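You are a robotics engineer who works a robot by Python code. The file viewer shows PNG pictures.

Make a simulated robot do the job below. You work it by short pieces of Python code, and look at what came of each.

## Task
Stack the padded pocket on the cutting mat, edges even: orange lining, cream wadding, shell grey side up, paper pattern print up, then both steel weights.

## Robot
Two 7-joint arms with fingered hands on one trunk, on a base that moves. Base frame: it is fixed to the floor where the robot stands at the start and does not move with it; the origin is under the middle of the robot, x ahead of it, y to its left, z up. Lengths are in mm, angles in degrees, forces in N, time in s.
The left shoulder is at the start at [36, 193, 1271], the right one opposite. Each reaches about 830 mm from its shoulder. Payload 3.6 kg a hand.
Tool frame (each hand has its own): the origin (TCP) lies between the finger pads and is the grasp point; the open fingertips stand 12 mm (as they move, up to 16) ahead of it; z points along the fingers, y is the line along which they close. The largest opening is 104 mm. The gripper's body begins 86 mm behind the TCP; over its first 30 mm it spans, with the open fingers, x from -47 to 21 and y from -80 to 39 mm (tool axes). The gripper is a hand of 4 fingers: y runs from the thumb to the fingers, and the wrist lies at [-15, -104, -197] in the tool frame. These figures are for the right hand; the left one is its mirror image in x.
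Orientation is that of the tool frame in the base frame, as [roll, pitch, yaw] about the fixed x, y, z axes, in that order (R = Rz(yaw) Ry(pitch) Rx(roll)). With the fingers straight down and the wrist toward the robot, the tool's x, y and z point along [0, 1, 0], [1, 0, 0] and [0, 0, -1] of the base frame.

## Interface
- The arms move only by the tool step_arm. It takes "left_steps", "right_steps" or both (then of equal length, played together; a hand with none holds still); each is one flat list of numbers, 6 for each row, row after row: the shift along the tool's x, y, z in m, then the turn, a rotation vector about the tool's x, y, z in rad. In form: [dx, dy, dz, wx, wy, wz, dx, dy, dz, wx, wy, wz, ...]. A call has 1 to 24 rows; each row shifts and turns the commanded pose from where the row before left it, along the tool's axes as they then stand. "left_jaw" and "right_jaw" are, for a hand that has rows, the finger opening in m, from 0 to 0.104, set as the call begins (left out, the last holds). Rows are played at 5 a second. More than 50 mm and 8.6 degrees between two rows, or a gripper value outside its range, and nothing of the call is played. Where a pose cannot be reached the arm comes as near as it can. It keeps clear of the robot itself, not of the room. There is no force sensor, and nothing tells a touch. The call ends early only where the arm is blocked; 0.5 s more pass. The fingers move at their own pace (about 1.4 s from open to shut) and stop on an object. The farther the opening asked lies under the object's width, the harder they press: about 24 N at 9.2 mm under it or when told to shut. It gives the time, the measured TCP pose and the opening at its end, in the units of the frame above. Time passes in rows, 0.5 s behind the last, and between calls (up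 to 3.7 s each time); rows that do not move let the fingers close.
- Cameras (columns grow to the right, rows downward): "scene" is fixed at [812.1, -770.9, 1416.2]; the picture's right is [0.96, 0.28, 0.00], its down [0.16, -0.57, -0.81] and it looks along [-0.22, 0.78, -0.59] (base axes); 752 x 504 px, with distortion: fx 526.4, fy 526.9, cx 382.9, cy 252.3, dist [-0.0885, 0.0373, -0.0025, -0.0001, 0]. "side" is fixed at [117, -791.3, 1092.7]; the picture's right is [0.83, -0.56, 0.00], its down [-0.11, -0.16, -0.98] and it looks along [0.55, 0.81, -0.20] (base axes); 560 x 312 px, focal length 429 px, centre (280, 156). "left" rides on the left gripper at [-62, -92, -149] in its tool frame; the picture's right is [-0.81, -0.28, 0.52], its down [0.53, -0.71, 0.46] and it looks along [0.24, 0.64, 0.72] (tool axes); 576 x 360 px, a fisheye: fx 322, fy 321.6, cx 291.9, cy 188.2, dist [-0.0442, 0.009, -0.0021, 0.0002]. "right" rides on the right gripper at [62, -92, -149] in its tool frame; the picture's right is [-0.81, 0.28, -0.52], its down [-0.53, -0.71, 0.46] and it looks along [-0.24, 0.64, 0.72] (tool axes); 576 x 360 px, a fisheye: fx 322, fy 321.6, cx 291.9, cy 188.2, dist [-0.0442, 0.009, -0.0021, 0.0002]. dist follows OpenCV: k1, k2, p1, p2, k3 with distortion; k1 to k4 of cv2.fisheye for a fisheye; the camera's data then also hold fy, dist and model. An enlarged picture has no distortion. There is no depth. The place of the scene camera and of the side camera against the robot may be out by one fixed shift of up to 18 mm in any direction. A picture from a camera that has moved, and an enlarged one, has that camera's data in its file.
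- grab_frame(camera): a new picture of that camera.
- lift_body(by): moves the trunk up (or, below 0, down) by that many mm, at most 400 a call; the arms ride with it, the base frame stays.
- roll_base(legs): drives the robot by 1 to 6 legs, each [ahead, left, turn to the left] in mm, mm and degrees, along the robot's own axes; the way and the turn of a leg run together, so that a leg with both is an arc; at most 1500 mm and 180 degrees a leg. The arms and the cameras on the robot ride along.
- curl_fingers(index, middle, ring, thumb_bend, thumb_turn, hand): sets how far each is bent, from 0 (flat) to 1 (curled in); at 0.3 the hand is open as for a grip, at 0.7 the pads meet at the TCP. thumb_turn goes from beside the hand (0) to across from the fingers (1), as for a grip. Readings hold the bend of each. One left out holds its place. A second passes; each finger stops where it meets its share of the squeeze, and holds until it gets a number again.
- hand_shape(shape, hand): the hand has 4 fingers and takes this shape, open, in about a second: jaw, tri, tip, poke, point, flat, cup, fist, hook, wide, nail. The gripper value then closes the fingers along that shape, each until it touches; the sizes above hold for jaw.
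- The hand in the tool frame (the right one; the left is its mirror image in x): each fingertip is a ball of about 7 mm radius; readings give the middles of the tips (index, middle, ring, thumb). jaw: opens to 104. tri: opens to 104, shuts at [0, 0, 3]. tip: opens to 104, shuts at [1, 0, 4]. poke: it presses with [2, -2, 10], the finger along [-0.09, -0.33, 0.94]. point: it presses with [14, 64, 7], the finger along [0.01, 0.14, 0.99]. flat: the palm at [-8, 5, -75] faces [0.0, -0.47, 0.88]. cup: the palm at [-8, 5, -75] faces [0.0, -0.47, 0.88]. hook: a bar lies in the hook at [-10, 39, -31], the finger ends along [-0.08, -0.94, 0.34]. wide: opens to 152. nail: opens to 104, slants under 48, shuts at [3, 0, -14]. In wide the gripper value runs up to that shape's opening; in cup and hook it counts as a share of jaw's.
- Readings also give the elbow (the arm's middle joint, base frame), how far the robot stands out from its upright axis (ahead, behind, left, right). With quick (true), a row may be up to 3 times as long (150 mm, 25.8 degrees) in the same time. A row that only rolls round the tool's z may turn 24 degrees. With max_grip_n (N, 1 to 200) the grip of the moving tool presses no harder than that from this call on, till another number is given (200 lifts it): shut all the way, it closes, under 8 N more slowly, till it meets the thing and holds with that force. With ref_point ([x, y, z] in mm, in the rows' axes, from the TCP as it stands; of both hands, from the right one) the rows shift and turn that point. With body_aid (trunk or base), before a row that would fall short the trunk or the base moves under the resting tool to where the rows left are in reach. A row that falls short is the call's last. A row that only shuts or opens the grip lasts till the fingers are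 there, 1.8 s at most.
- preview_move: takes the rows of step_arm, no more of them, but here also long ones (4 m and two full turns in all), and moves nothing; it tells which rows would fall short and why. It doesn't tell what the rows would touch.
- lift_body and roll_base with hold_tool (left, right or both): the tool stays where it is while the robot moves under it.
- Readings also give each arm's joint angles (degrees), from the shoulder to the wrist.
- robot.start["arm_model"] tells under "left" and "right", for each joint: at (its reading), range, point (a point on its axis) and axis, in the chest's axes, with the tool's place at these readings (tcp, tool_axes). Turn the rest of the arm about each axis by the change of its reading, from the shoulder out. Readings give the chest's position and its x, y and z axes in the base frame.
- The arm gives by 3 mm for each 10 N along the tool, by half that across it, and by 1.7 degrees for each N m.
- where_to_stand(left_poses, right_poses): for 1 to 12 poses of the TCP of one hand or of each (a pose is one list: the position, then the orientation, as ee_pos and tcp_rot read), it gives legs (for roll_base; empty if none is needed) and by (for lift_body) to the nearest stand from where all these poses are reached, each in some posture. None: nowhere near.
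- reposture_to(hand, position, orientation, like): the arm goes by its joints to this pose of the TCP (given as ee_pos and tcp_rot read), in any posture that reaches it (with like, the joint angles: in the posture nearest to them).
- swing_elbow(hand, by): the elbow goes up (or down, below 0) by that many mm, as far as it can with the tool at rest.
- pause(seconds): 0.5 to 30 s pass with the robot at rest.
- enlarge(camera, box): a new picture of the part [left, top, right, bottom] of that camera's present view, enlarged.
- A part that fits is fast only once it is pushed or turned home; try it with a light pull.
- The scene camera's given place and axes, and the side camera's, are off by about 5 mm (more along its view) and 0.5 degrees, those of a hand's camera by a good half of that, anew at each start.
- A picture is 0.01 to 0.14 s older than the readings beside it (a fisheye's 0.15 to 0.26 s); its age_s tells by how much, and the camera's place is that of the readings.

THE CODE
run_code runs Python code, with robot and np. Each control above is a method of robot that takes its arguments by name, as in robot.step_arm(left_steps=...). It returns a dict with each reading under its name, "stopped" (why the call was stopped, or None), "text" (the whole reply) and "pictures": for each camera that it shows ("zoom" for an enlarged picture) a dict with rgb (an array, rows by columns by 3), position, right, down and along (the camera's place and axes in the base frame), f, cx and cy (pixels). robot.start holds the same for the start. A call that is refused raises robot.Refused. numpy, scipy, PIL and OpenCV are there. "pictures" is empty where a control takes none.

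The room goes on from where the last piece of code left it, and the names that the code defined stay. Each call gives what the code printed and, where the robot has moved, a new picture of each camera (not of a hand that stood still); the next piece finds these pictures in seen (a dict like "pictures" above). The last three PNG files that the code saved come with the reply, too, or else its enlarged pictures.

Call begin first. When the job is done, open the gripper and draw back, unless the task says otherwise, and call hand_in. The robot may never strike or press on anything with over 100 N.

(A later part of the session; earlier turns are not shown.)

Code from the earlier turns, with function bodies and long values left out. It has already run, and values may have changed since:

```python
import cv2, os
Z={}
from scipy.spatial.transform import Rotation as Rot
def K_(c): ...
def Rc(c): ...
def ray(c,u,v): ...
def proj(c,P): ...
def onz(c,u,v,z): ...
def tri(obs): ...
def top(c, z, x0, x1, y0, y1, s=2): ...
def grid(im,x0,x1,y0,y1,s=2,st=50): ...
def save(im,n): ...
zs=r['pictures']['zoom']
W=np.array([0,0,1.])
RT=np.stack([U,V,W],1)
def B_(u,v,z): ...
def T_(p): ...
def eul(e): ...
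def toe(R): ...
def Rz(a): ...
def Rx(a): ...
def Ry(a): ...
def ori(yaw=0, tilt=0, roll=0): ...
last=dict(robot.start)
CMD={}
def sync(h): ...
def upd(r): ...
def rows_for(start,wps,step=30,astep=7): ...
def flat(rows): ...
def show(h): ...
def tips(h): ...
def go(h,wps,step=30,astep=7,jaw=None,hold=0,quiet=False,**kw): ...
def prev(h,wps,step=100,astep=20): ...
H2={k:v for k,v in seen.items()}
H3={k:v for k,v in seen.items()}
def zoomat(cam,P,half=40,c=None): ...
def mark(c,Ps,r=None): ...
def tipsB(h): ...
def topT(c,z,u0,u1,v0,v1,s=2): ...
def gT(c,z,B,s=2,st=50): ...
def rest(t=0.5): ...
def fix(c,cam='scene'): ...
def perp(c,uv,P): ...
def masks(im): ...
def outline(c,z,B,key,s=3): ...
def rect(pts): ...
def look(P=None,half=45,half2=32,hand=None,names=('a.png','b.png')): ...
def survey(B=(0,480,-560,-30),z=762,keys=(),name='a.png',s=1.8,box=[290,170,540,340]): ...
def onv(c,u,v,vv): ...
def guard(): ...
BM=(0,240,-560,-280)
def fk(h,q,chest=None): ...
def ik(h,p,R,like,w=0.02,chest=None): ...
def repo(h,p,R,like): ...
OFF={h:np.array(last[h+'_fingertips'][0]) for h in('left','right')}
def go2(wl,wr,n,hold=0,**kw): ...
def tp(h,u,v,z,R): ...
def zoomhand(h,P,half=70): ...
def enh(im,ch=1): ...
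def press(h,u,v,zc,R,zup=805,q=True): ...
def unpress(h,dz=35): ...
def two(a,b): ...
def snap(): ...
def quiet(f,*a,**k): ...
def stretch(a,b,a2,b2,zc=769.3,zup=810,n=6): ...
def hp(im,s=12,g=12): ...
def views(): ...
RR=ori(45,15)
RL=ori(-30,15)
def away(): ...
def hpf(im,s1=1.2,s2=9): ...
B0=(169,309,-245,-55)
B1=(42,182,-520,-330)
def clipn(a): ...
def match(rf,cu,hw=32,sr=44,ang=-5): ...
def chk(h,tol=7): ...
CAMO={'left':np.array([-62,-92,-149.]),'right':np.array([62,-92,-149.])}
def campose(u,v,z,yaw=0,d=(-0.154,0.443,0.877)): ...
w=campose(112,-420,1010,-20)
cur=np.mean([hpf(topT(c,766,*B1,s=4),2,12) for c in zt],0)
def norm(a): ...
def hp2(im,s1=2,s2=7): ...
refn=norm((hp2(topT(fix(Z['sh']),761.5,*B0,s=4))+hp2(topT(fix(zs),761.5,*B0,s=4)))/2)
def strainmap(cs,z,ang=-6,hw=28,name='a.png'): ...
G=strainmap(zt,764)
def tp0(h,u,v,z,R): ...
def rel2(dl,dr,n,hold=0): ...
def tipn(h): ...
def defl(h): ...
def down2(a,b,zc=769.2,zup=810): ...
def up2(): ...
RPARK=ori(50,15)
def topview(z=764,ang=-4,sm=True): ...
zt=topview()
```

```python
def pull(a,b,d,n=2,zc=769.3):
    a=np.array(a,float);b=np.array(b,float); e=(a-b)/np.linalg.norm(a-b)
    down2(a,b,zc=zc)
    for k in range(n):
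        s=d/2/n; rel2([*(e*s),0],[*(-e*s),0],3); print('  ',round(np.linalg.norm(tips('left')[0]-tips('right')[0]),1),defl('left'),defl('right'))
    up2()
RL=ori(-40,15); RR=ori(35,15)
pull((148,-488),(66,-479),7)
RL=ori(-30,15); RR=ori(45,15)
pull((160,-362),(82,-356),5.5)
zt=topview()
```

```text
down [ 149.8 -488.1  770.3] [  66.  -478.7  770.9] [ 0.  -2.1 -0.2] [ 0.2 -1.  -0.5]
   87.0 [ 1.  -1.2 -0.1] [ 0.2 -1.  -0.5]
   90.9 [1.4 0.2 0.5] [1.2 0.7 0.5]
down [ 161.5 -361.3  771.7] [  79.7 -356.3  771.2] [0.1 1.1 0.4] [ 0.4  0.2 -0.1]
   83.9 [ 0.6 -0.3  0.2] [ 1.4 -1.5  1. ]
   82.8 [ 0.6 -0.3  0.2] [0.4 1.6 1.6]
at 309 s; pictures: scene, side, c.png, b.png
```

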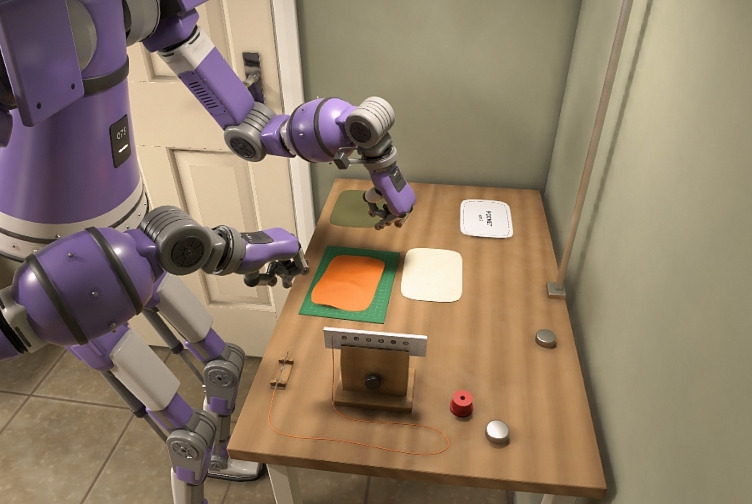

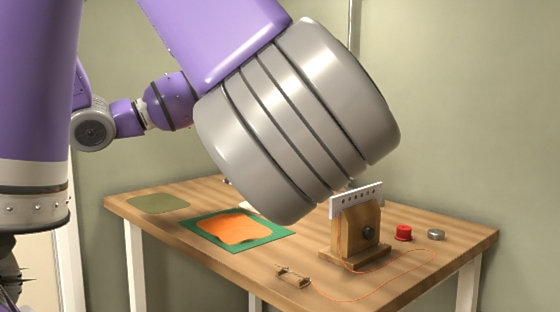

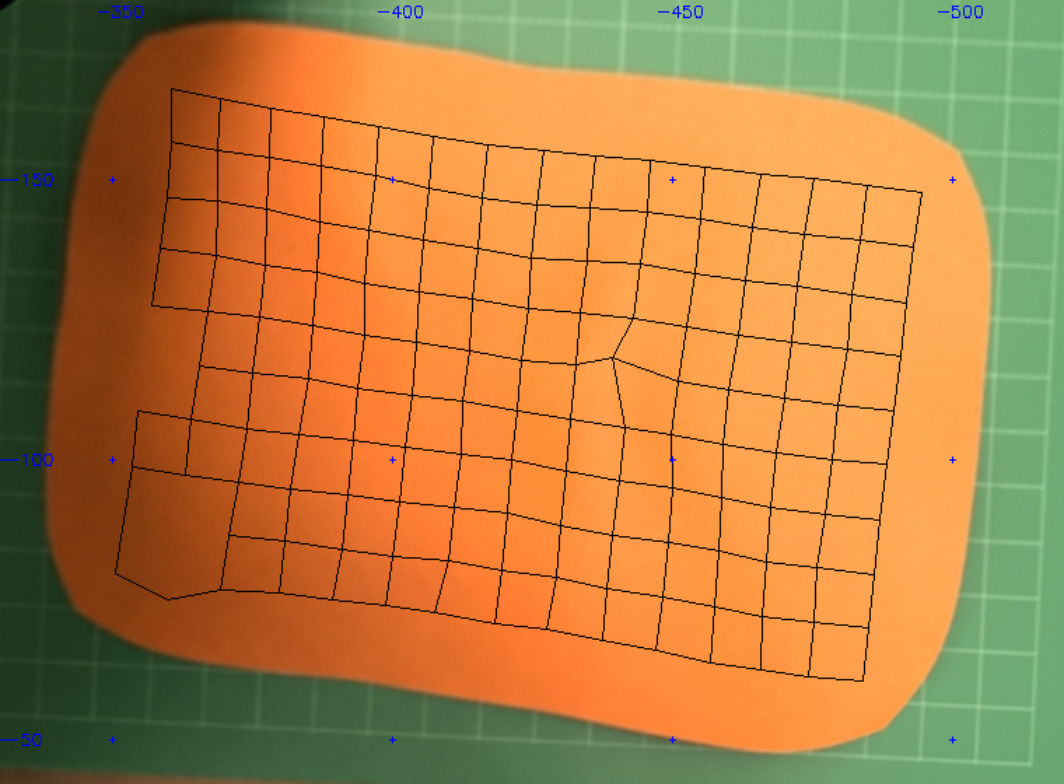

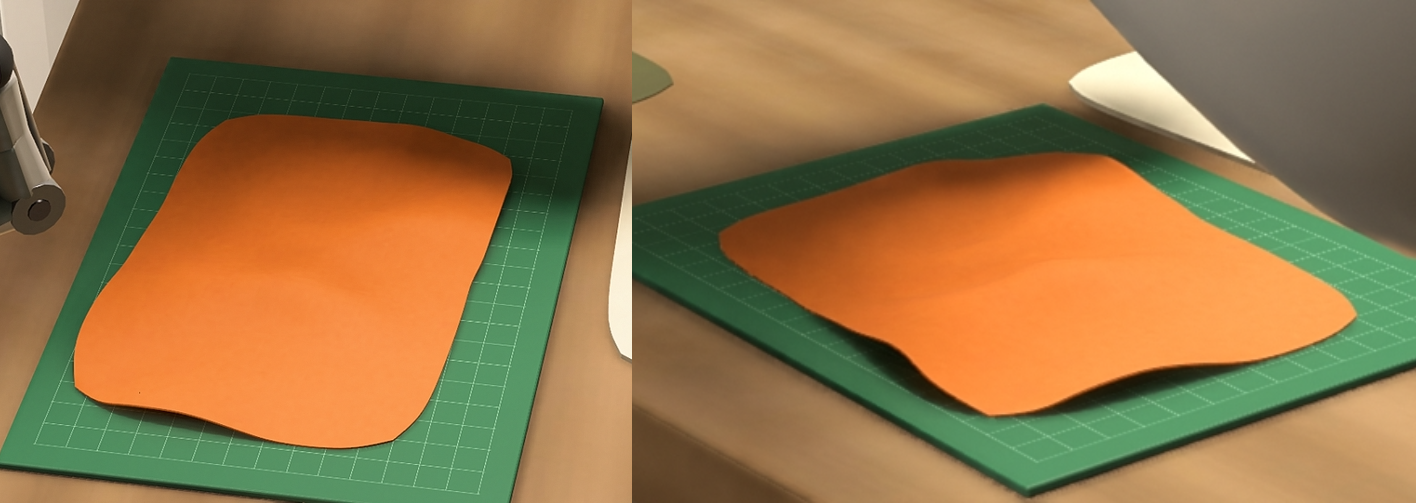

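```python
def down2(a,b,zc=769.3,zup=810,zt=770.8):
    quiet(go2,tp0('left',*a,zup,RL),tp0('right',*b,zup,RR),10); guard(); assert chk('left') and chk('right')
    quiet(go2,tp0('left',*a,zc+12,RL),tp0('right',*b,zc+12,RR),5)
    rel2([0,0,-5],[0,0,-5],3)
    dl=np.r_[a,zc]-tipn('left'); dr=np.r_[b,zc]-tipn('right')
    rel2(dl,dr,4,hold=1)
    for k in range(2):
        el=tipn('left')[2]>zt; er=tipn('right')[2]>zt
        if el or er: rel2([0,0,-0.9*el],[0,0,-0.9*er],1,hold=1)
    print('down',tipn('left'),tipn('right'),defl('left'),defl('right'))
RL=ori(-40,15); RR=ori(35,15)
pull((150,-418),(76,-426),6)
RL=ori(-30,15); RR=ori(45,15)
pull((160,-368),(84,-360),5.5)
zt=topview(ang=-6)
```

```text
down [ 149.6 -419.2  769.7] [  75.5 -425.5  770.7] [ 2.  -0.4  0.2] [ 0.6 -0.8  0.1]
   75.6 [ 1.7 -0.9  0.1] [0.2 0.9 0.7]
   81.5 [1.3 1.3 0.6] [0.2 0.9 0.7]
down [ 160.6 -367.1  770.6] [  83.1 -362.5  770.6] [1.3 1.3 0.6] [ 1.6 -3.4 -1.3]
   78.7 [1.3 1.3 0.6] [0.1 1.9 1.2]
   81.7 [1.3 1.3 0.6] [0.7 1.3 0.4]
at 335 s; pictures: scene, side, c.png, b.png
```

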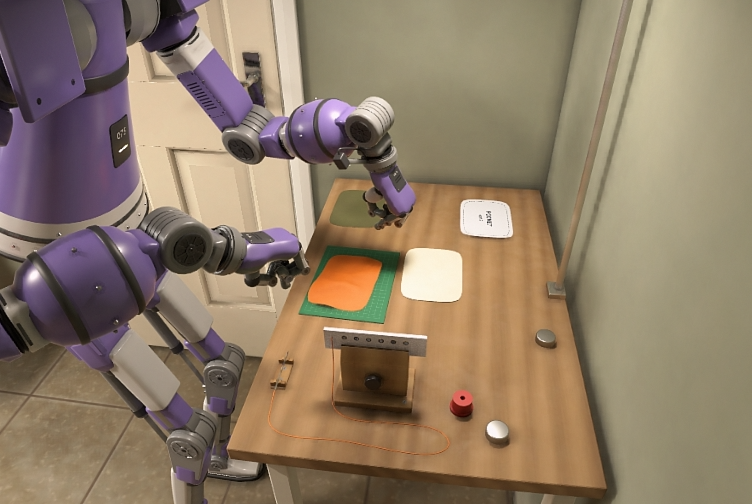

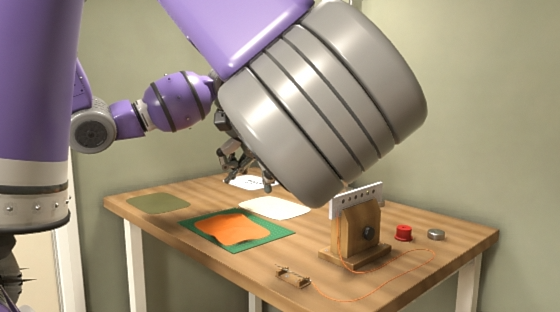

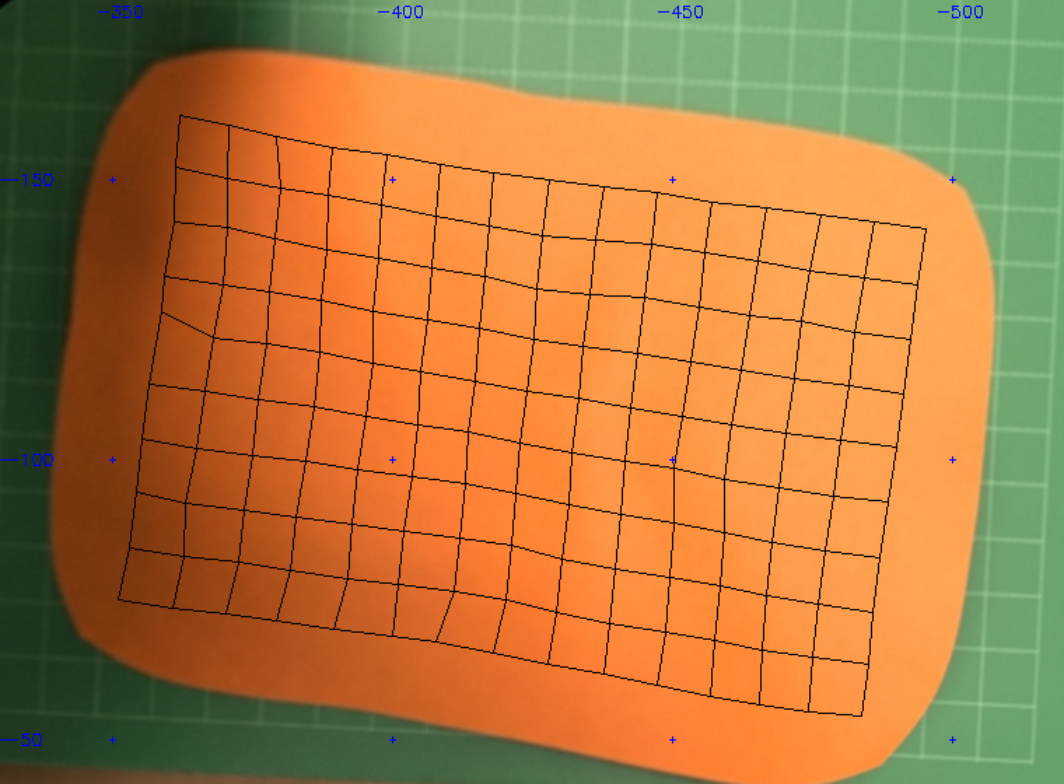

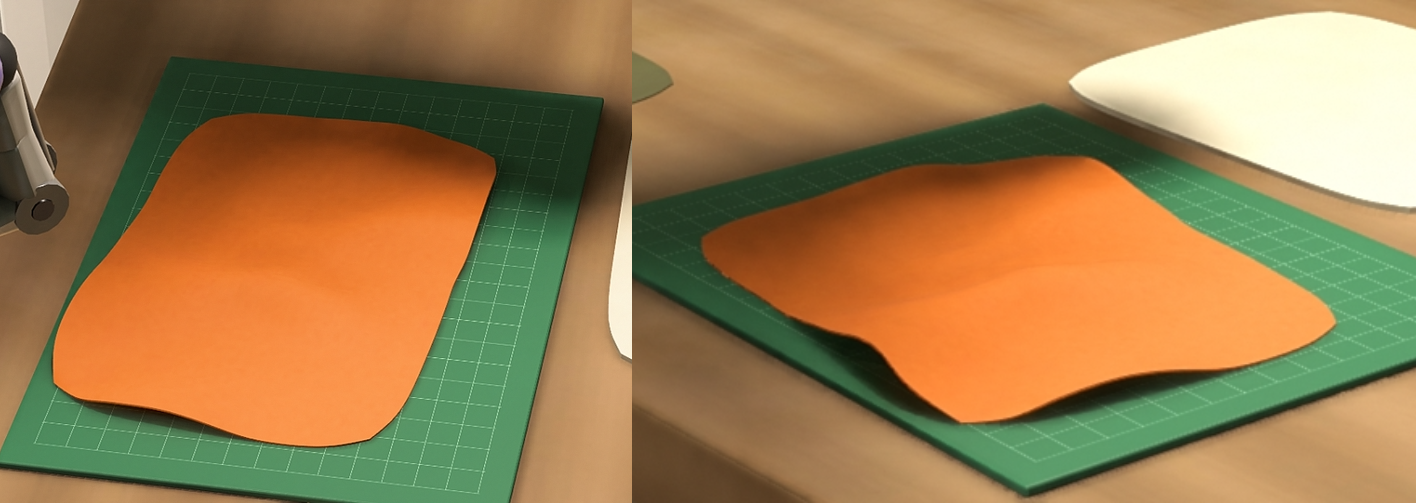

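```python
down2((82,-374),(132,-472))
rel2([3.4,1,0],[14.6,2,0],10,hold=1); print(tips('left')[0],tips('right')[0],defl('left'),defl('right'))
up2(); zt=topview(ang=-2)
za,zb=views(); save(gT(za,764.5,BM,3),'a.png')
```

```text
down [  82.3 -373.5  769.7] [ 130.8 -471.8  769.5] [1.3 1.3 0.6] [ 1.6 -1.9  0.3]
[  87.5 -373.1  769.8] [ 145.3 -469.4  770.6] [1.3 1.3 0.6] [ 0.8 -0.6 -0.1]
at 349 s; pictures: scene, side, c.png, b.png, a.png
```

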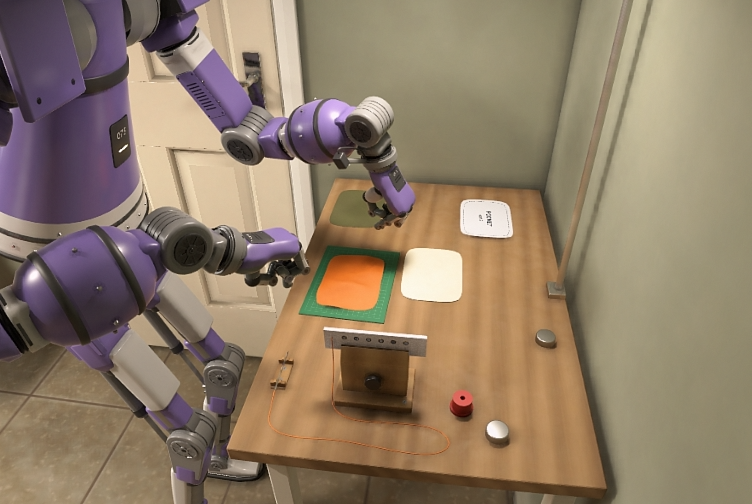

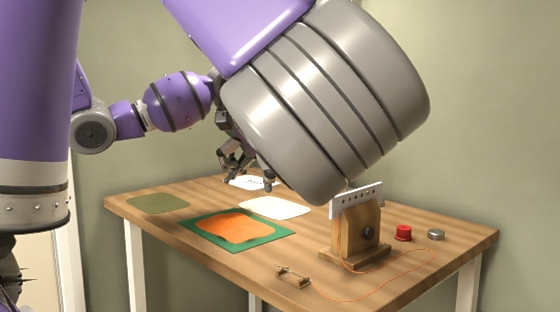

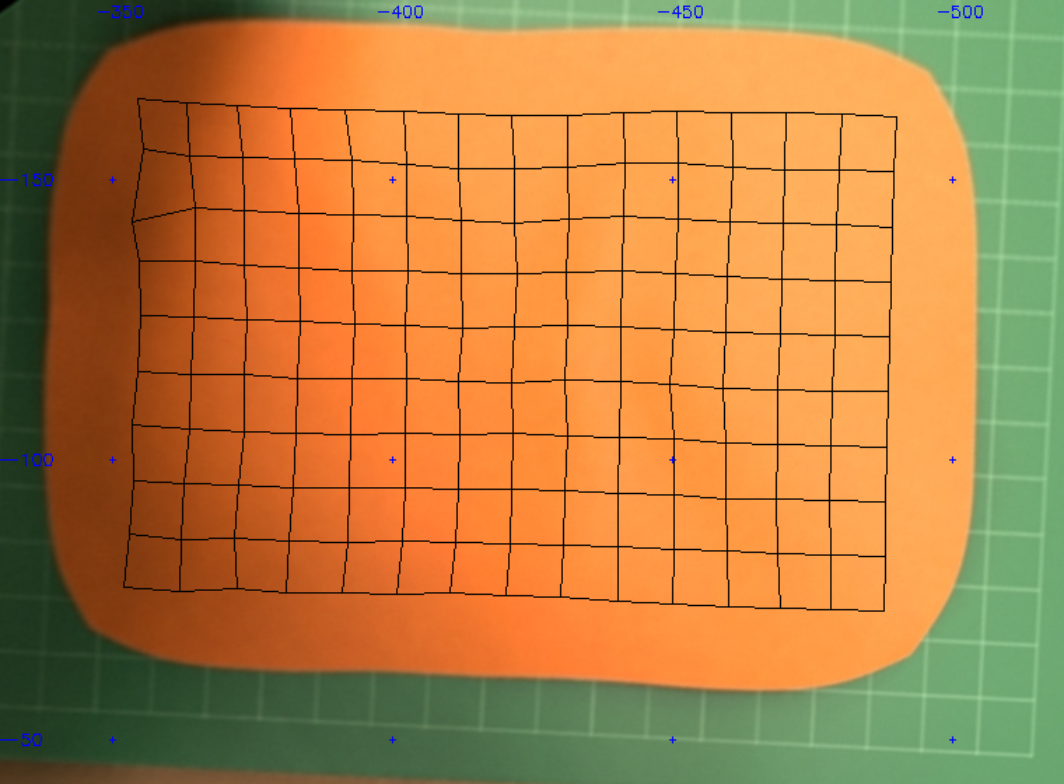

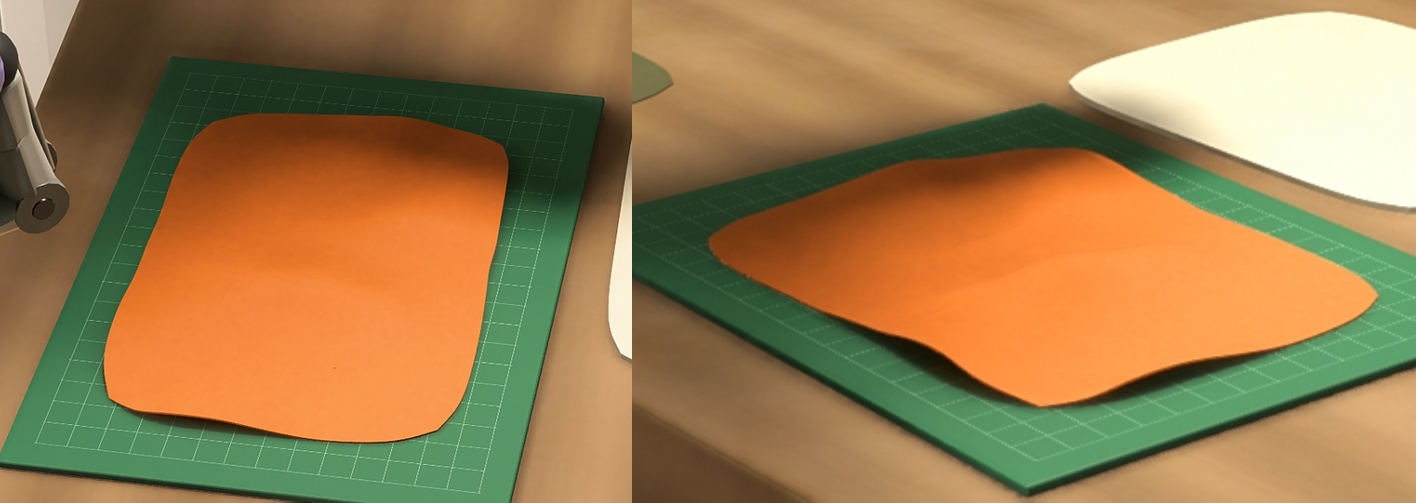

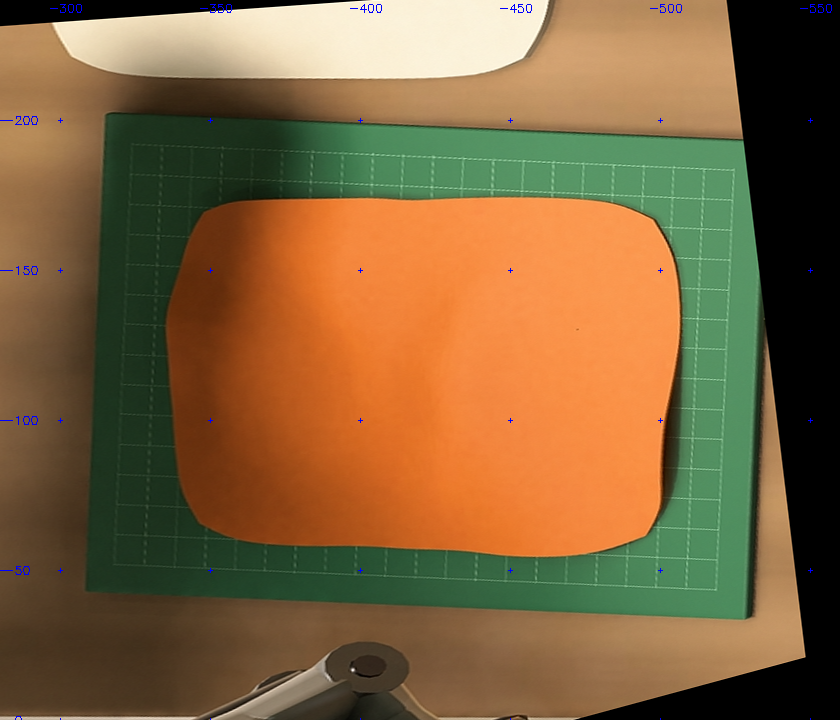

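```python
LIN=outline(fix(Z['sh']),761.5,(150,330,-260,-40),'lin',s=3); c0=(LIN.max(0)+LIN.min(0))/2; SH=LIN-c0; print(c0,SH.max(0))
ang=np.arctan2(SH[:,1],SH[:,0]); o=np.argsort(ang); A_=np.linspace(-np.pi,np.pi,180,endpoint=False)
rad=np.interp(A_,ang[o],np.linalg.norm(SH,axis=1)[o],period=2*np.pi)
rad=(rad+rad[::-1][np.r_[-1,0:179]]+np.roll(rad,90)+np.roll(rad[::-1][np.r_[-1,0:179]],90))/4
SHP=np.stack([rad*np.cos(A_),rad*np.sin(A_)],1)*np.array([1,170/171.3]); print(SHP.max(0))
def R2(a): a=np.radians(a); return np.array([[np.cos(a),-np.sin(a)],[np.sin(a),np.cos(a)]])
def poly(u,v,a): return SHP@R2(a).T+[u,v]
MAT=np.array([[x,y] for x in np.linspace(-80,80,33) for y in (-110,110)]+[[x,y] for x in (-80,80) for y in np.linspace(-110,110,45)])@R2(-2.5).T+[118,-421]
def dist(a,b): return round(float(np.min(np.linalg.norm(a[:,None]-b[None],axis=2))),1)
path=[(274,-375.5,0),(283,-345,5),(276,-290,14),(262,-240,16),(246,-190,9),(239,-160,0)]
for i in range(len(path)-1):
    for s in (0,0.5):
        p=np.array(path[i])*(1-s)+np.array(path[i+1])*s; P_=poly(*p)
        print(p,dist(P_,MAT),dist(P_,poly(389.5,-152,0)),dist(P_,poly(84.4,-140.6,-1.4)))
```

```text
[ 239.5 -150.2] [59.8 85.5]
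[59.8 84.5]
[ 274.  -375.5    0. ] 12.5 69.5 121.5
[ 278.5 -360.2    2.5] 14.5 53.7 113.7
[ 283 -345    5] 17.7 38.1 107.0
[ 279.5 -317.5    9.5] 15.5 19.6 87.9
[ 276 -290   14] 17.2 13.8 71.2
[ 269. -265.   15.] 17.1 14.1 57.5
[ 262 -240   16] 18.7 14.4 46.8
[ 254.  -215.    12.5] 22.3 16.4 40.7
[ 246 -190    9] 40.8 21.1 35.0
[ 242.5 -175.     4.5] 55.3 25.7 34.8
at 349 s; pictures: none, as the robot has not moved
```

```python
r=go('left',[(B_(215,-370,850),ori(0,-14))],step=20)
upd(robot.hand_shape(shape='jaw',hand='left')); r=go('left',[],jaw=90,hold=4); ft=np.array(last['left_fingertips']); print(ft)
OFFJ=(ft[0]+ft[1])/2
def sori(a): return ori(a,-14,ROLL)
for ROLL in (-3,0,3): print(ROLL,(ft@sori(0).T)[:,2])
```

```text
left t 350.6 T [ 214.3 -367.7  848.8] err [-0.7  2.3 -1.2] rerr [ 0.2  0.2 -0.1] open 0.0 elb [-105.  -269.2  991.3] q [ 36.  12. -17.  96.  10. -89.  18.]
left t 352.8 T [ 214.1 -367.6  848.7] err [-0.9  2.4 -1.3] rerr [ 0.2  0.3 -0.2] open 88.5 elb [-105.  -269.2  991.3] q [ 36.  12. -17.  96.  10. -89.  18.]
[[ -5.6  51.1   4. ]
 [ 11.6  52.3   4.5]
 [ 27.3  53.    0.1]
 [ -0.1 -52.9   2.7]]
-3 [-16.  -17.6 -14.3  10.2]
0 [-16.2 -17.  -12.9  10.2]
3 [-16.5 -16.4 -11.5  10.2]
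at 353 s; pictures: scene, left, side
```

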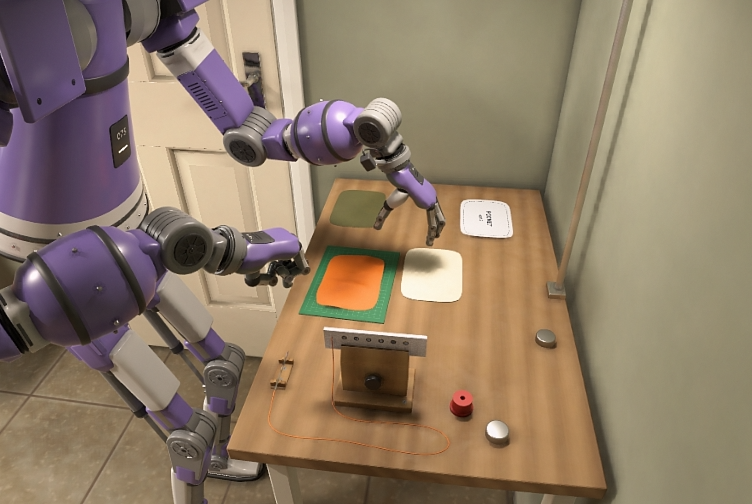

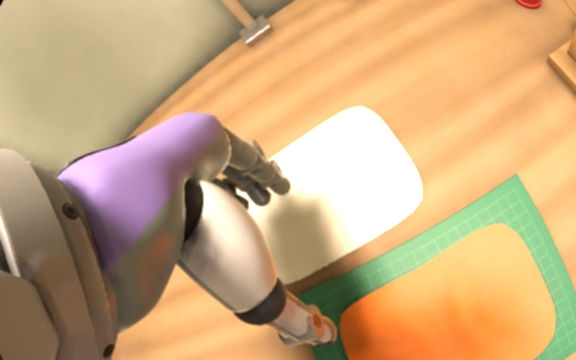

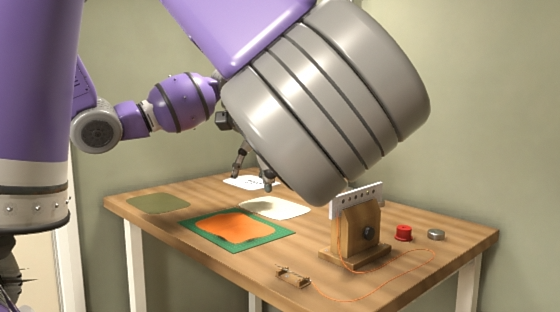

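```python
r=go('left',[],jaw=104,hold=3,quiet=True); ft=np.array(last['left_fingertips']); OFFJ=(ft[0]+ft[1])/2
def sori(a): return ori(a,-9,2.5)
def sp(u,v,z,a): R=sori(a); return (B_(u,v,z)-R@OFFJ,R)
def tipj(): return T_(np.array(last['left_ee_pos'])+eul(last['left_tcp_rot'])@OFFJ)
def sdown(u,v,a,zc,zt,zup=810):
    global SB
    go('left',[sp(u,v,zup,a)],step=25,quiet=True); guard(); assert chk('left')
    go('left',[sp(u,v,zc+12,a)],step=8,quiet=True); go('left',[sp(u,v,zc+7,a)],step=2,quiet=True)
    SB=np.array([u,v,zc+7])-tipj()
    go('left',[sp(u+SB[0],v+SB[1],zc+SB[2],a)],step=2,hold=1,quiet=True)
    for k in range(2):
        if tipj()[2]>zt:
            SB[2]-=0.9; go('left',[sp(u+SB[0],v+SB[1],zc+SB[2],a)],hold=1,quiet=True)
    print('down',tipj(),SB,tips('left')[:,2])
def slide(path,zc,step=6):
    go('left',[sp(u+SB[0],v+SB[1],zc+SB[2],a) for u,v,a in path],step=step,astep=2,hold=1,quiet=True); print('at',tipj(),T_(last['left_elbow'])); guard()
def sup(dz=45):
    p,R=CMD['left']; go('left',[(p+W*8,R)],step=2,quiet=True); go('left',[(p+W*dz,R)],step=12,quiet=True)
sdown(274,-375.5,0,768.3,770.6)
slide(path[1:2],768.3)
c=survey(z=763,keys=['wad'])
```

```text
down [ 273.4 -377.3  768.7] [-0.1 -3.8  1.1] [768.9 768.6 772.4 789.5]
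at [ 281.6 -344.2  769. ] [-120.5 -259.2  988.5]
wad [ 283.5 -345.9  120.3  170.3    3.5]
at 364 s; pictures: scene, left, side, a.png
```

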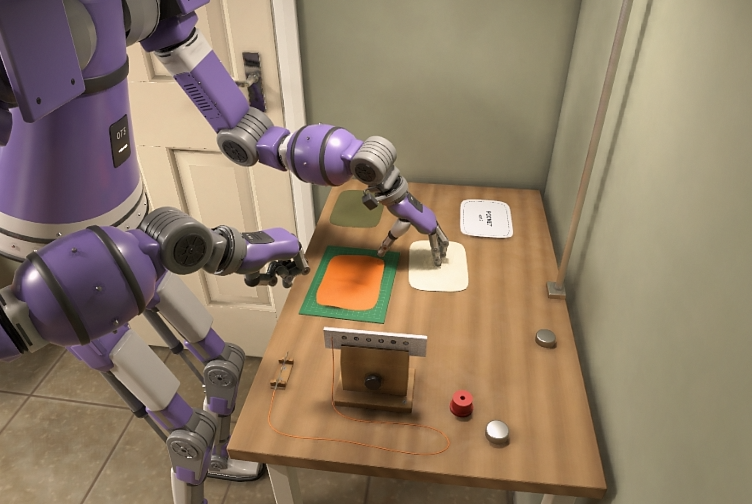

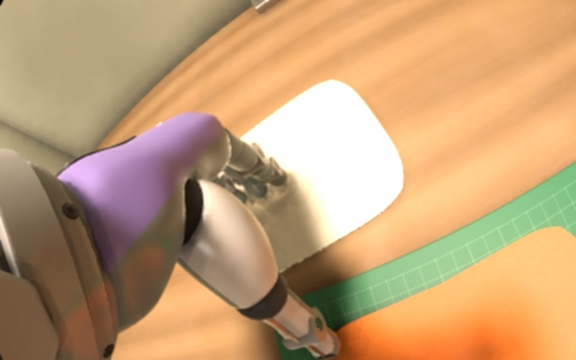

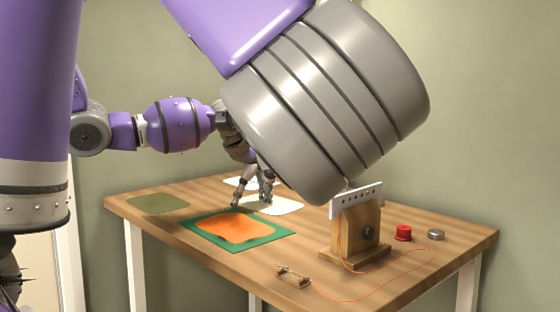

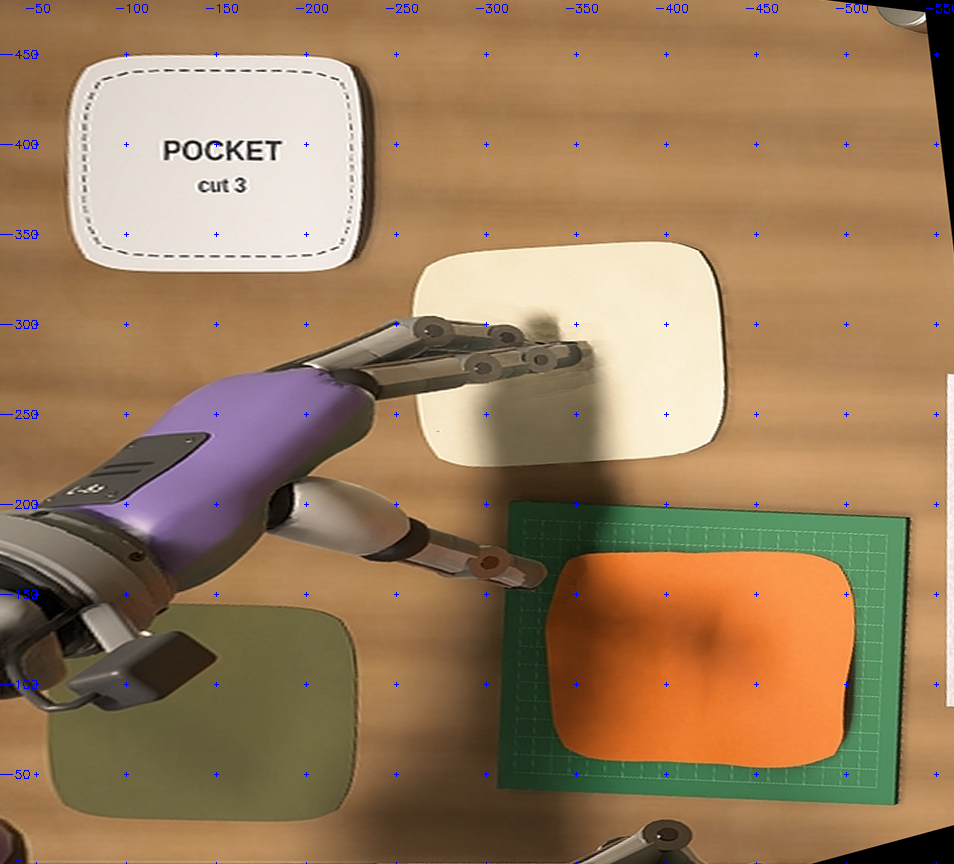

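```python
slide(path[2:4],768.3)
c=survey(z=763,keys=['wad'],name='b.png',s=1.2)
slide([(246,-190,9),(242,-165,0)],768.3)
sup()
r=go('left',[(B_(170,-300,880),ori(0,0))],step=25); guard()
c=survey(z=763,keys=['wad','sh','pat'])
```

```text
at [ 261.9 -240.6  770.9] [-147.3 -221.3  989.3]
wad [ 265.5 -258.3  120.5  169.8   12.9]
at [ 242.1 -167.   769.9] [-175.2 -152.5 1017.7]
left t 375.6 T [ 170.9 -298.3  879.7] err [ 0.9  1.7 -0.3] rerr [ 0.1  0.4 -0.4] open 103.7 elb [-191.4 -183.9  995.8] q [ 19.  29. -12. 118.  16. -77.  24.]
wad [ 249.1 -192.5  120.6  171.2   13.8]
sh [  84.6 -142.3  119.1  170.1   -1.2]
pat [ 389.5 -150.   119.   161.3    0. ]
at 376 s; pictures: scene, left, side, b.png, a.png
```

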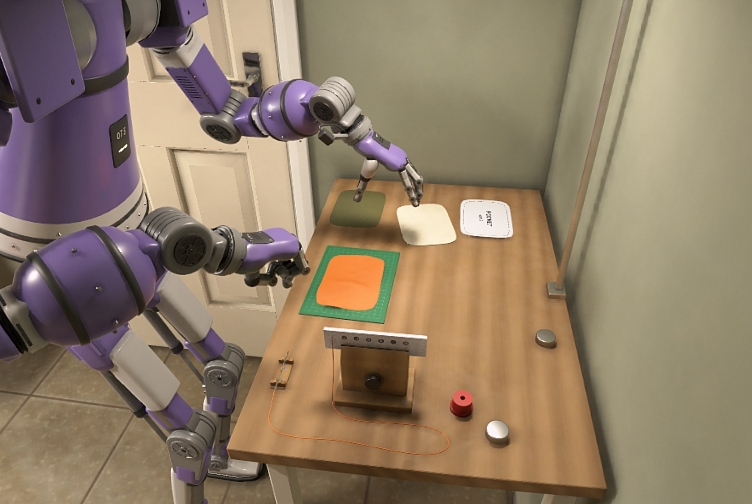

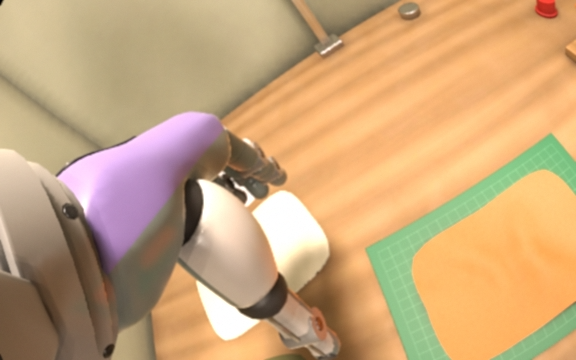

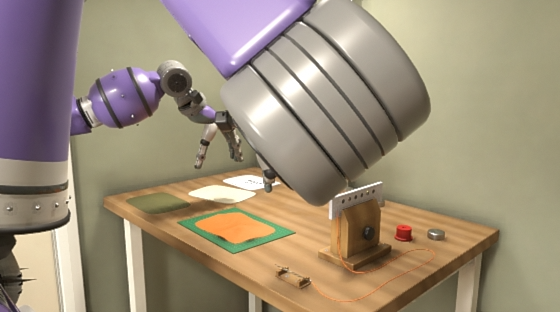

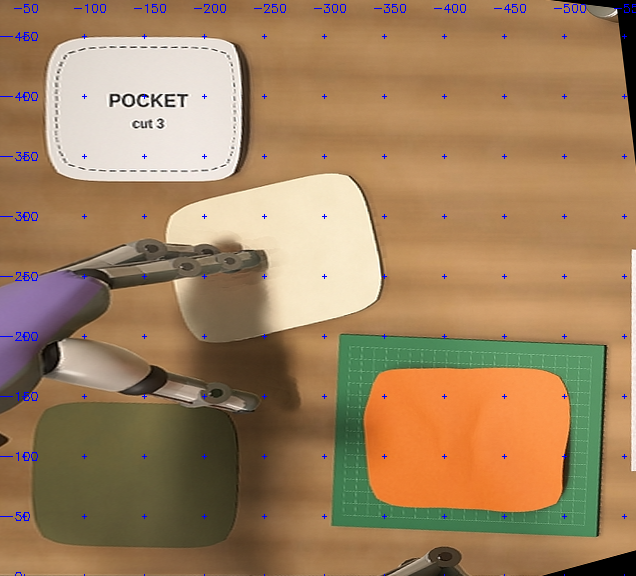

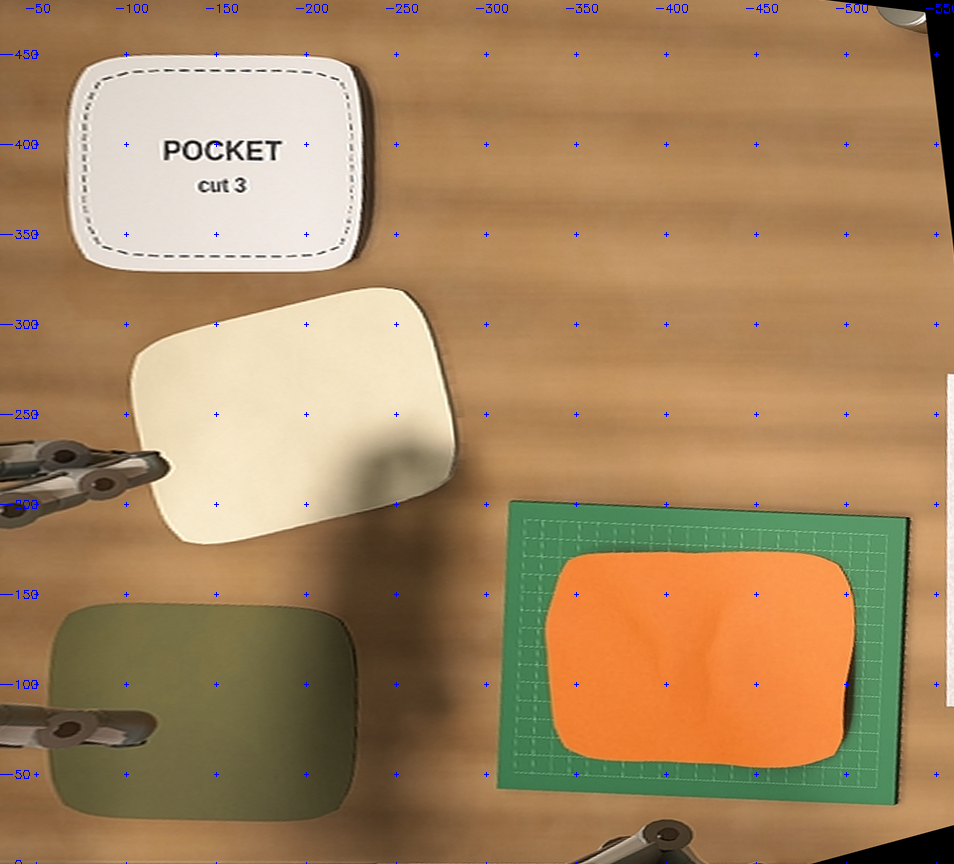

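```python
r=go('left',[sp(110,-250,830,0)],step=25); guard()
r=upd(robot.swing_elbow(hand='left',by=-25)); sync('left'); show('left')
sdown(100,-160,0,765.3,768.3,zup=800)
slide([(80,-200,0.5),(48,-226,1.2)],765.3)
c=survey(B=(-60,340,-420,-30),z=761,keys=['sh'],box=[270,170,480,310])
```

```text
left t 377.2 T [  53.  -251.3  842.8] err [0.2 1.4 0.4] rerr [ 0.   0.2 -0.5] open 103.7 elb [-288.6 -137.9 1024.7] q [ -3.  38.  -4. 128.  20. -76.  25.]
left t 378.2 T [  52.9 -251.8  842.4] err [0. 0. 0.] rerr [0. 0. 0.] open 103.7 elb [-298.4 -176.3 1003.6] q [ -3.  28.   1. 128.  18. -79.  16.]
down [ 102.2 -159.9  768.5] [ 0.7 -0.8 -2.7] [768.8 768.8 772.1 786.3]
at [  51.8 -225.7  769.8] [-369.2 -195.8 1022.3]
sh [  34.3 -205.4  119.8  171.8    0.8]
at 388 s; pictures: scene, left, side, a.png
```

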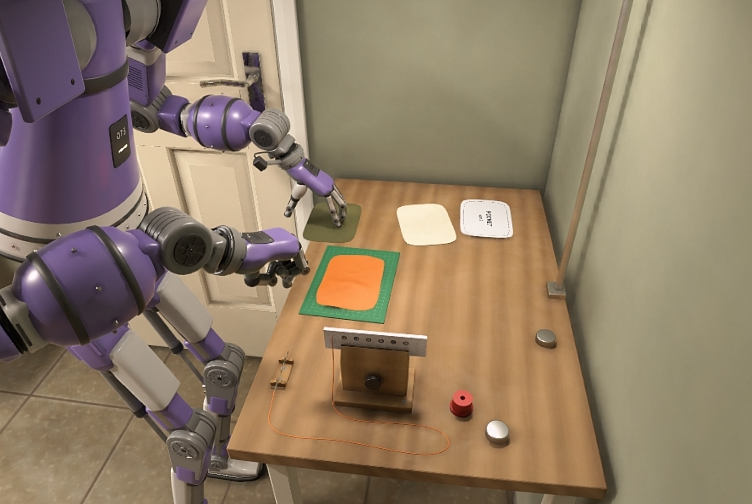

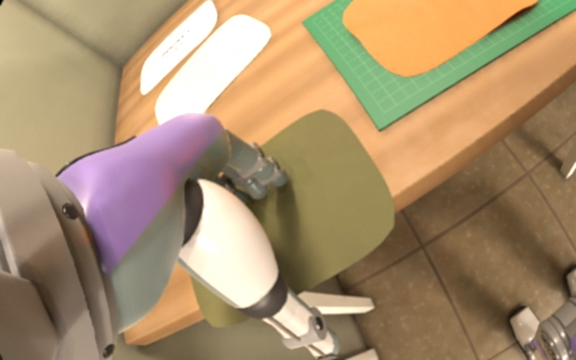

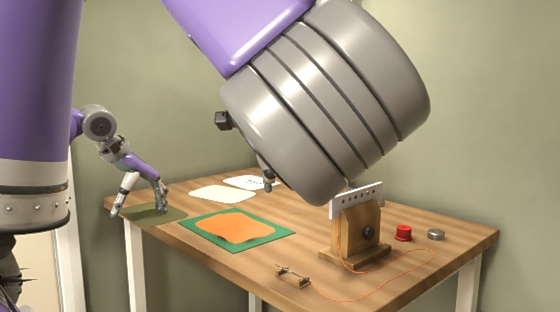

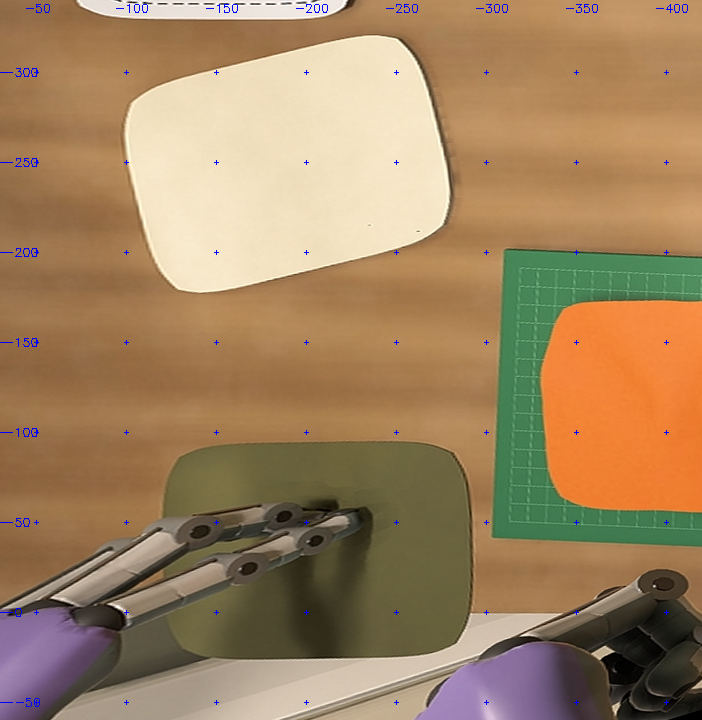

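```python
sup(60); show('left')
CAL={'right':np.array([-0.24,0.64,0.72]),'left':np.array([0.24,0.64,0.72])}
q0=np.array(last['right_joint angles']);print(q0)
for q in ([5,22,0,30,0,0,0],[5,22,0,30,0,-40,0],[5,22,0,30,0,-70,0],[5,22,0,30,0,-70,60],[5,22,0,30,0,-70,-60],[5,22,0,30,0,-90,30]):
    p,R,pts=fk('right',q); print(q,T_(p),T_(pts[3]),T_(pts[5]),'cam',T_(p+R@CAMO['right']),RT.T@R@CAL['right'],RT.T@R@np.array([0.15,0.44,0.88]))
```

```text
left t 390.8 T [  -9.3 -229.7  834.8] err [-0.9  1.1 -0.2] rerr [ 0.1 -0.3  0.6] open 103.8 elb [-369.6 -182.3 1030.6] q [-19.  27.  11. 134.  21. -72.  12.]
[ 12.5  55.1 -34.1 134.6  36.1 -40.3   5.2]
[5, 22, 0, 30, 0, 0, 0] [-151.  -993.5  508.7] [-259.2 -830.5  982.6] [-190.3 -929.3  719.3] cam [-198.7 -876.5  644.8] [ 0.4 -0.5 -0.7] [ 0.1 -0.2 -1. ]
[5, 22, 0, 30, 0, -40, 0] [-301.2 -994.7  536.3] [-259.2 -830.5  982.6] [-190.3 -929.3  719.3] cam [-230.  -873.8  658.1] [-0.2 -0.6 -0.8] [-0.5 -0.2 -0.8]
[5, 22, 0, 30, 0, -70, 0] [-383.3 -970.5  613.9] [-259.2 -830.5  982.6] [-190.3 -929.3  719.3] cam [-243.6 -866.6  678.8] [-0.7 -0.5 -0.5] [-0.9 -0.1 -0.5]
[5, 22, 0, 30, 0, -70, 60] [-365.6 -956.4  582.9] [-259.2 -830.5  982.6] [-190.3 -929.3  719.3] cam [-193.6 -905.2  631. ] [-0.8 -0.4 -0.4] [-0.7 -0.1 -0.7]
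[5, 22, 0, 30, 0, -70, -60] [ -377.4 -1006.9   624.4] [-259.2 -830.5  982.6] [-190.3 -929.3  719.3] cam [-275.8 -904.   740.9] [-0.6 -0.4 -0.7] [-0.9 -0.3 -0.4]
[5, 22, 0, 30, 0, -90, 30] [-407.4 -935.1  665.6] [-259.2 -830.5  982.6] [-190.3 -929.3  719.3] cam [-231.9 -874.4  658.8] [-0.9 -0.4 -0.1] [-1.   0.  -0.3]
at 391 s; pictures: scene, left, side
```

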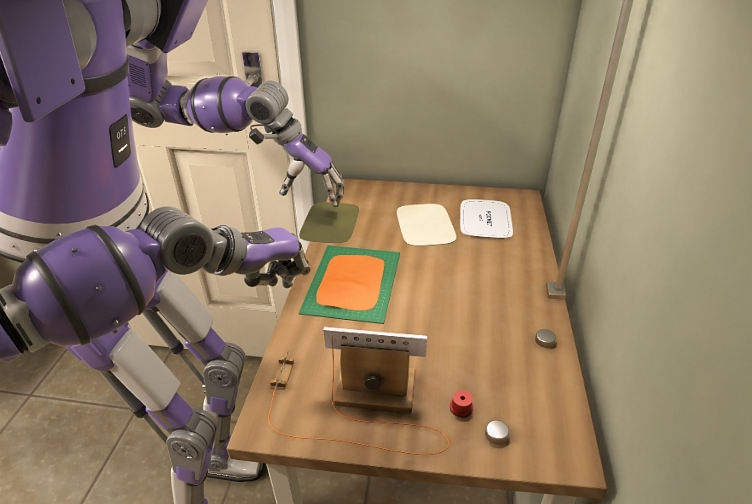

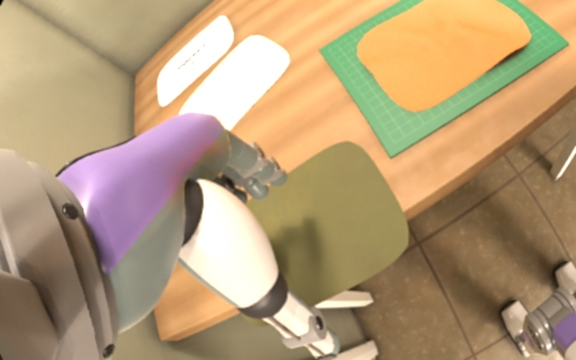

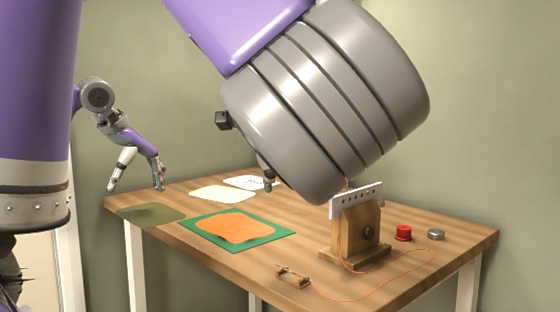

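```python
print('dresser',T_(onz(H2['right'],400,337,0)),T_(onz(H3['right'],358,330,0)))
r=go('left',[(B_(60,-260,860),ori(0,0))],step=25); guard()
r=upd(robot.roll_base(legs=[[-135,0,0]])); sync('left');sync('right')
def base(): print('base',T_(list(last['robot x, y, heading'][:2])+[0]),last['robot x, y, heading'][2],last['trunk travel left (down, up)'],T_(last['chest position']))
base(); show('left'); show('right')
q0=np.array(last['right_joint angles']); q1=np.array([5,16,0,45,0,-85,0.])
for s in np.linspace(0,1,7):
    p_,R,pts=fk('right',q0+(q1-q0)*s); print(T_(p_),T_(pts[3]),T_(pts[5]),RT.T@R[:,2])
```

```text
dresser [  531.9 -2012.1     0. ] [  533.1 -1998.2     0. ]
left t 392.2 T [  59.7 -260.3  860.1] err [-0.3 -0.3  0.1] rerr [-0.1 -0.1 -0. ] open 103.8 elb [-328.9 -194.8 1003.5] q [ -8.  24.   6. 132.  18. -70.  13.]
base [-401.7 -520.6    0. ] 9.2 [-495.0, 41.0] [-387.6 -521.5 1277.6]
left t 393.8 T [ -75.9 -260.   861.9] err [0. 0. 0.] rerr [0. 0. 0.] open 103.8 elb [-459.9 -196.  1001.2] q [ -8.  24.   6. 132.  18. -70.  13.]
right t 393.8 T [ -85.5 -611.1  902.6] err [0. 0. 0.] rerr [0. 0. 0.] open 0.0 elb [-354.1 -958.1 1075.7] q [ 13.  55. -34. 135.  36. -40.   5.]
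[ -84.6 -611.9  903.8] [-355.6 -960.3 1078.5] [-169.5 -738.8 1067.3] [ 0.2  0.2 -1. ]
[ -37.8 -699.7  824.8] [-360.5 -938.6 1053.5] [-130.3 -766.9 1017.1] [ 0.1 -0.  -1. ]
[ -40.5 -792.5  749.8] [-366.6 -914.6 1031.1] [-108.8 -801.8  962.6] [-0.1 -0.2 -1. ]
[ -95.4 -870.9  682.5] [-373.5 -888.4 1011.6] [-110.  -836.7  903.1] [-0.4 -0.3 -0.9]
[-194.7 -917.6  631.2] [-381.1 -860.4  995.2] [-136.5 -863.5  840.3] [-0.7 -0.3 -0.7]
[-321.4 -923.1  606.2] [-389.2 -830.9  982. ] [-187.6 -874.   778.6] [-0.9 -0.2 -0.4]
[-453.3 -888.1  616.1] [-397.6 -800.2  972.1] [-259.8 -861.8  725. ] [-1.  -0.1 -0. ]
at 394 s; pictures: scene, right, left, side
```

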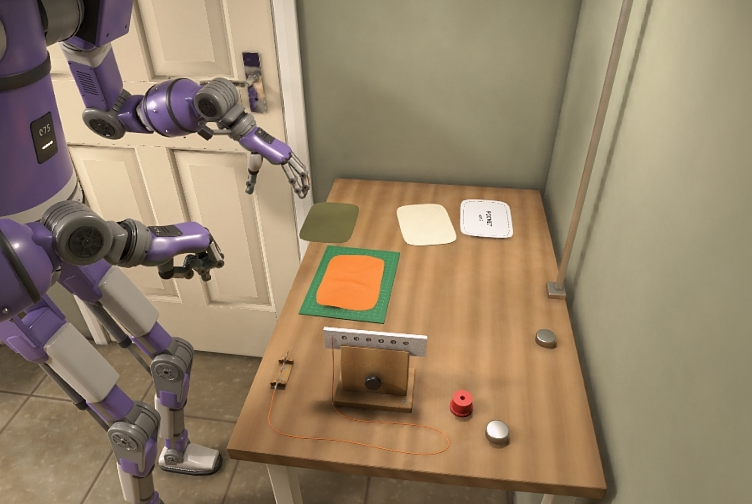

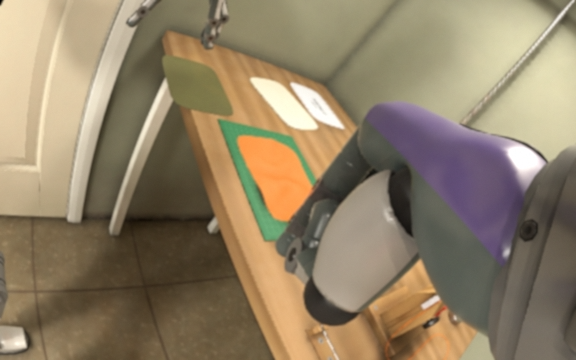

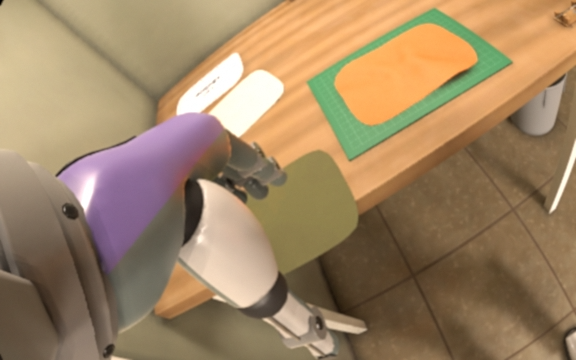

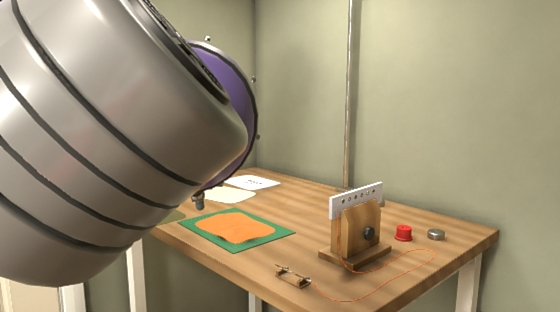

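```python
w=[(B_(-130,-700,850),ori(30,-10)),(B_(-190,-830,700),ori(0,-35))]
prev('right',w)
r=go('right',w,step=30); assert chk('right')
q0=np.array(last['right_joint angles']); q1=np.array([-2,14,0,42,0,-75,0.])
mx=max(T_(fk('right',q0+(q1-q0)*s)[0])[0] for s in np.linspace(0,1,11)); print(mx)
assert mx<-110
p,R,_=fk('right',q1); r=repo('right',p,R,q1); rest(0.5)
```

```text
every row is in reach
right fingertips at the last pose, as now bent (base frame): [[295.0, -455.0, 698.0], [322.0, -462.0, 741.0], [326.0, -477.0, 750.0], [317.0, -447.0, 736.0]]
right t 396.7 T [-190.  -830.1  700.1] err [ 0.  -0.1  0.1] rerr [ 0.1  0.2 -0. ] open 0.0 elb [-388.3 -951.1 1067.5] q [  3.  52. -27. 101.  38. -63.  29.]
-187.837519879456
right t 398.8 T [-536.  -868.8  598. ] err [0. 0. 0.] rerr [0. 0. 0.] open 0.0 elb [-434.4 -790.2  978. ] q [ -2.  14.  -2.  42.   1. -75.   1.]
at 399 s; pictures: scene, right, side
```

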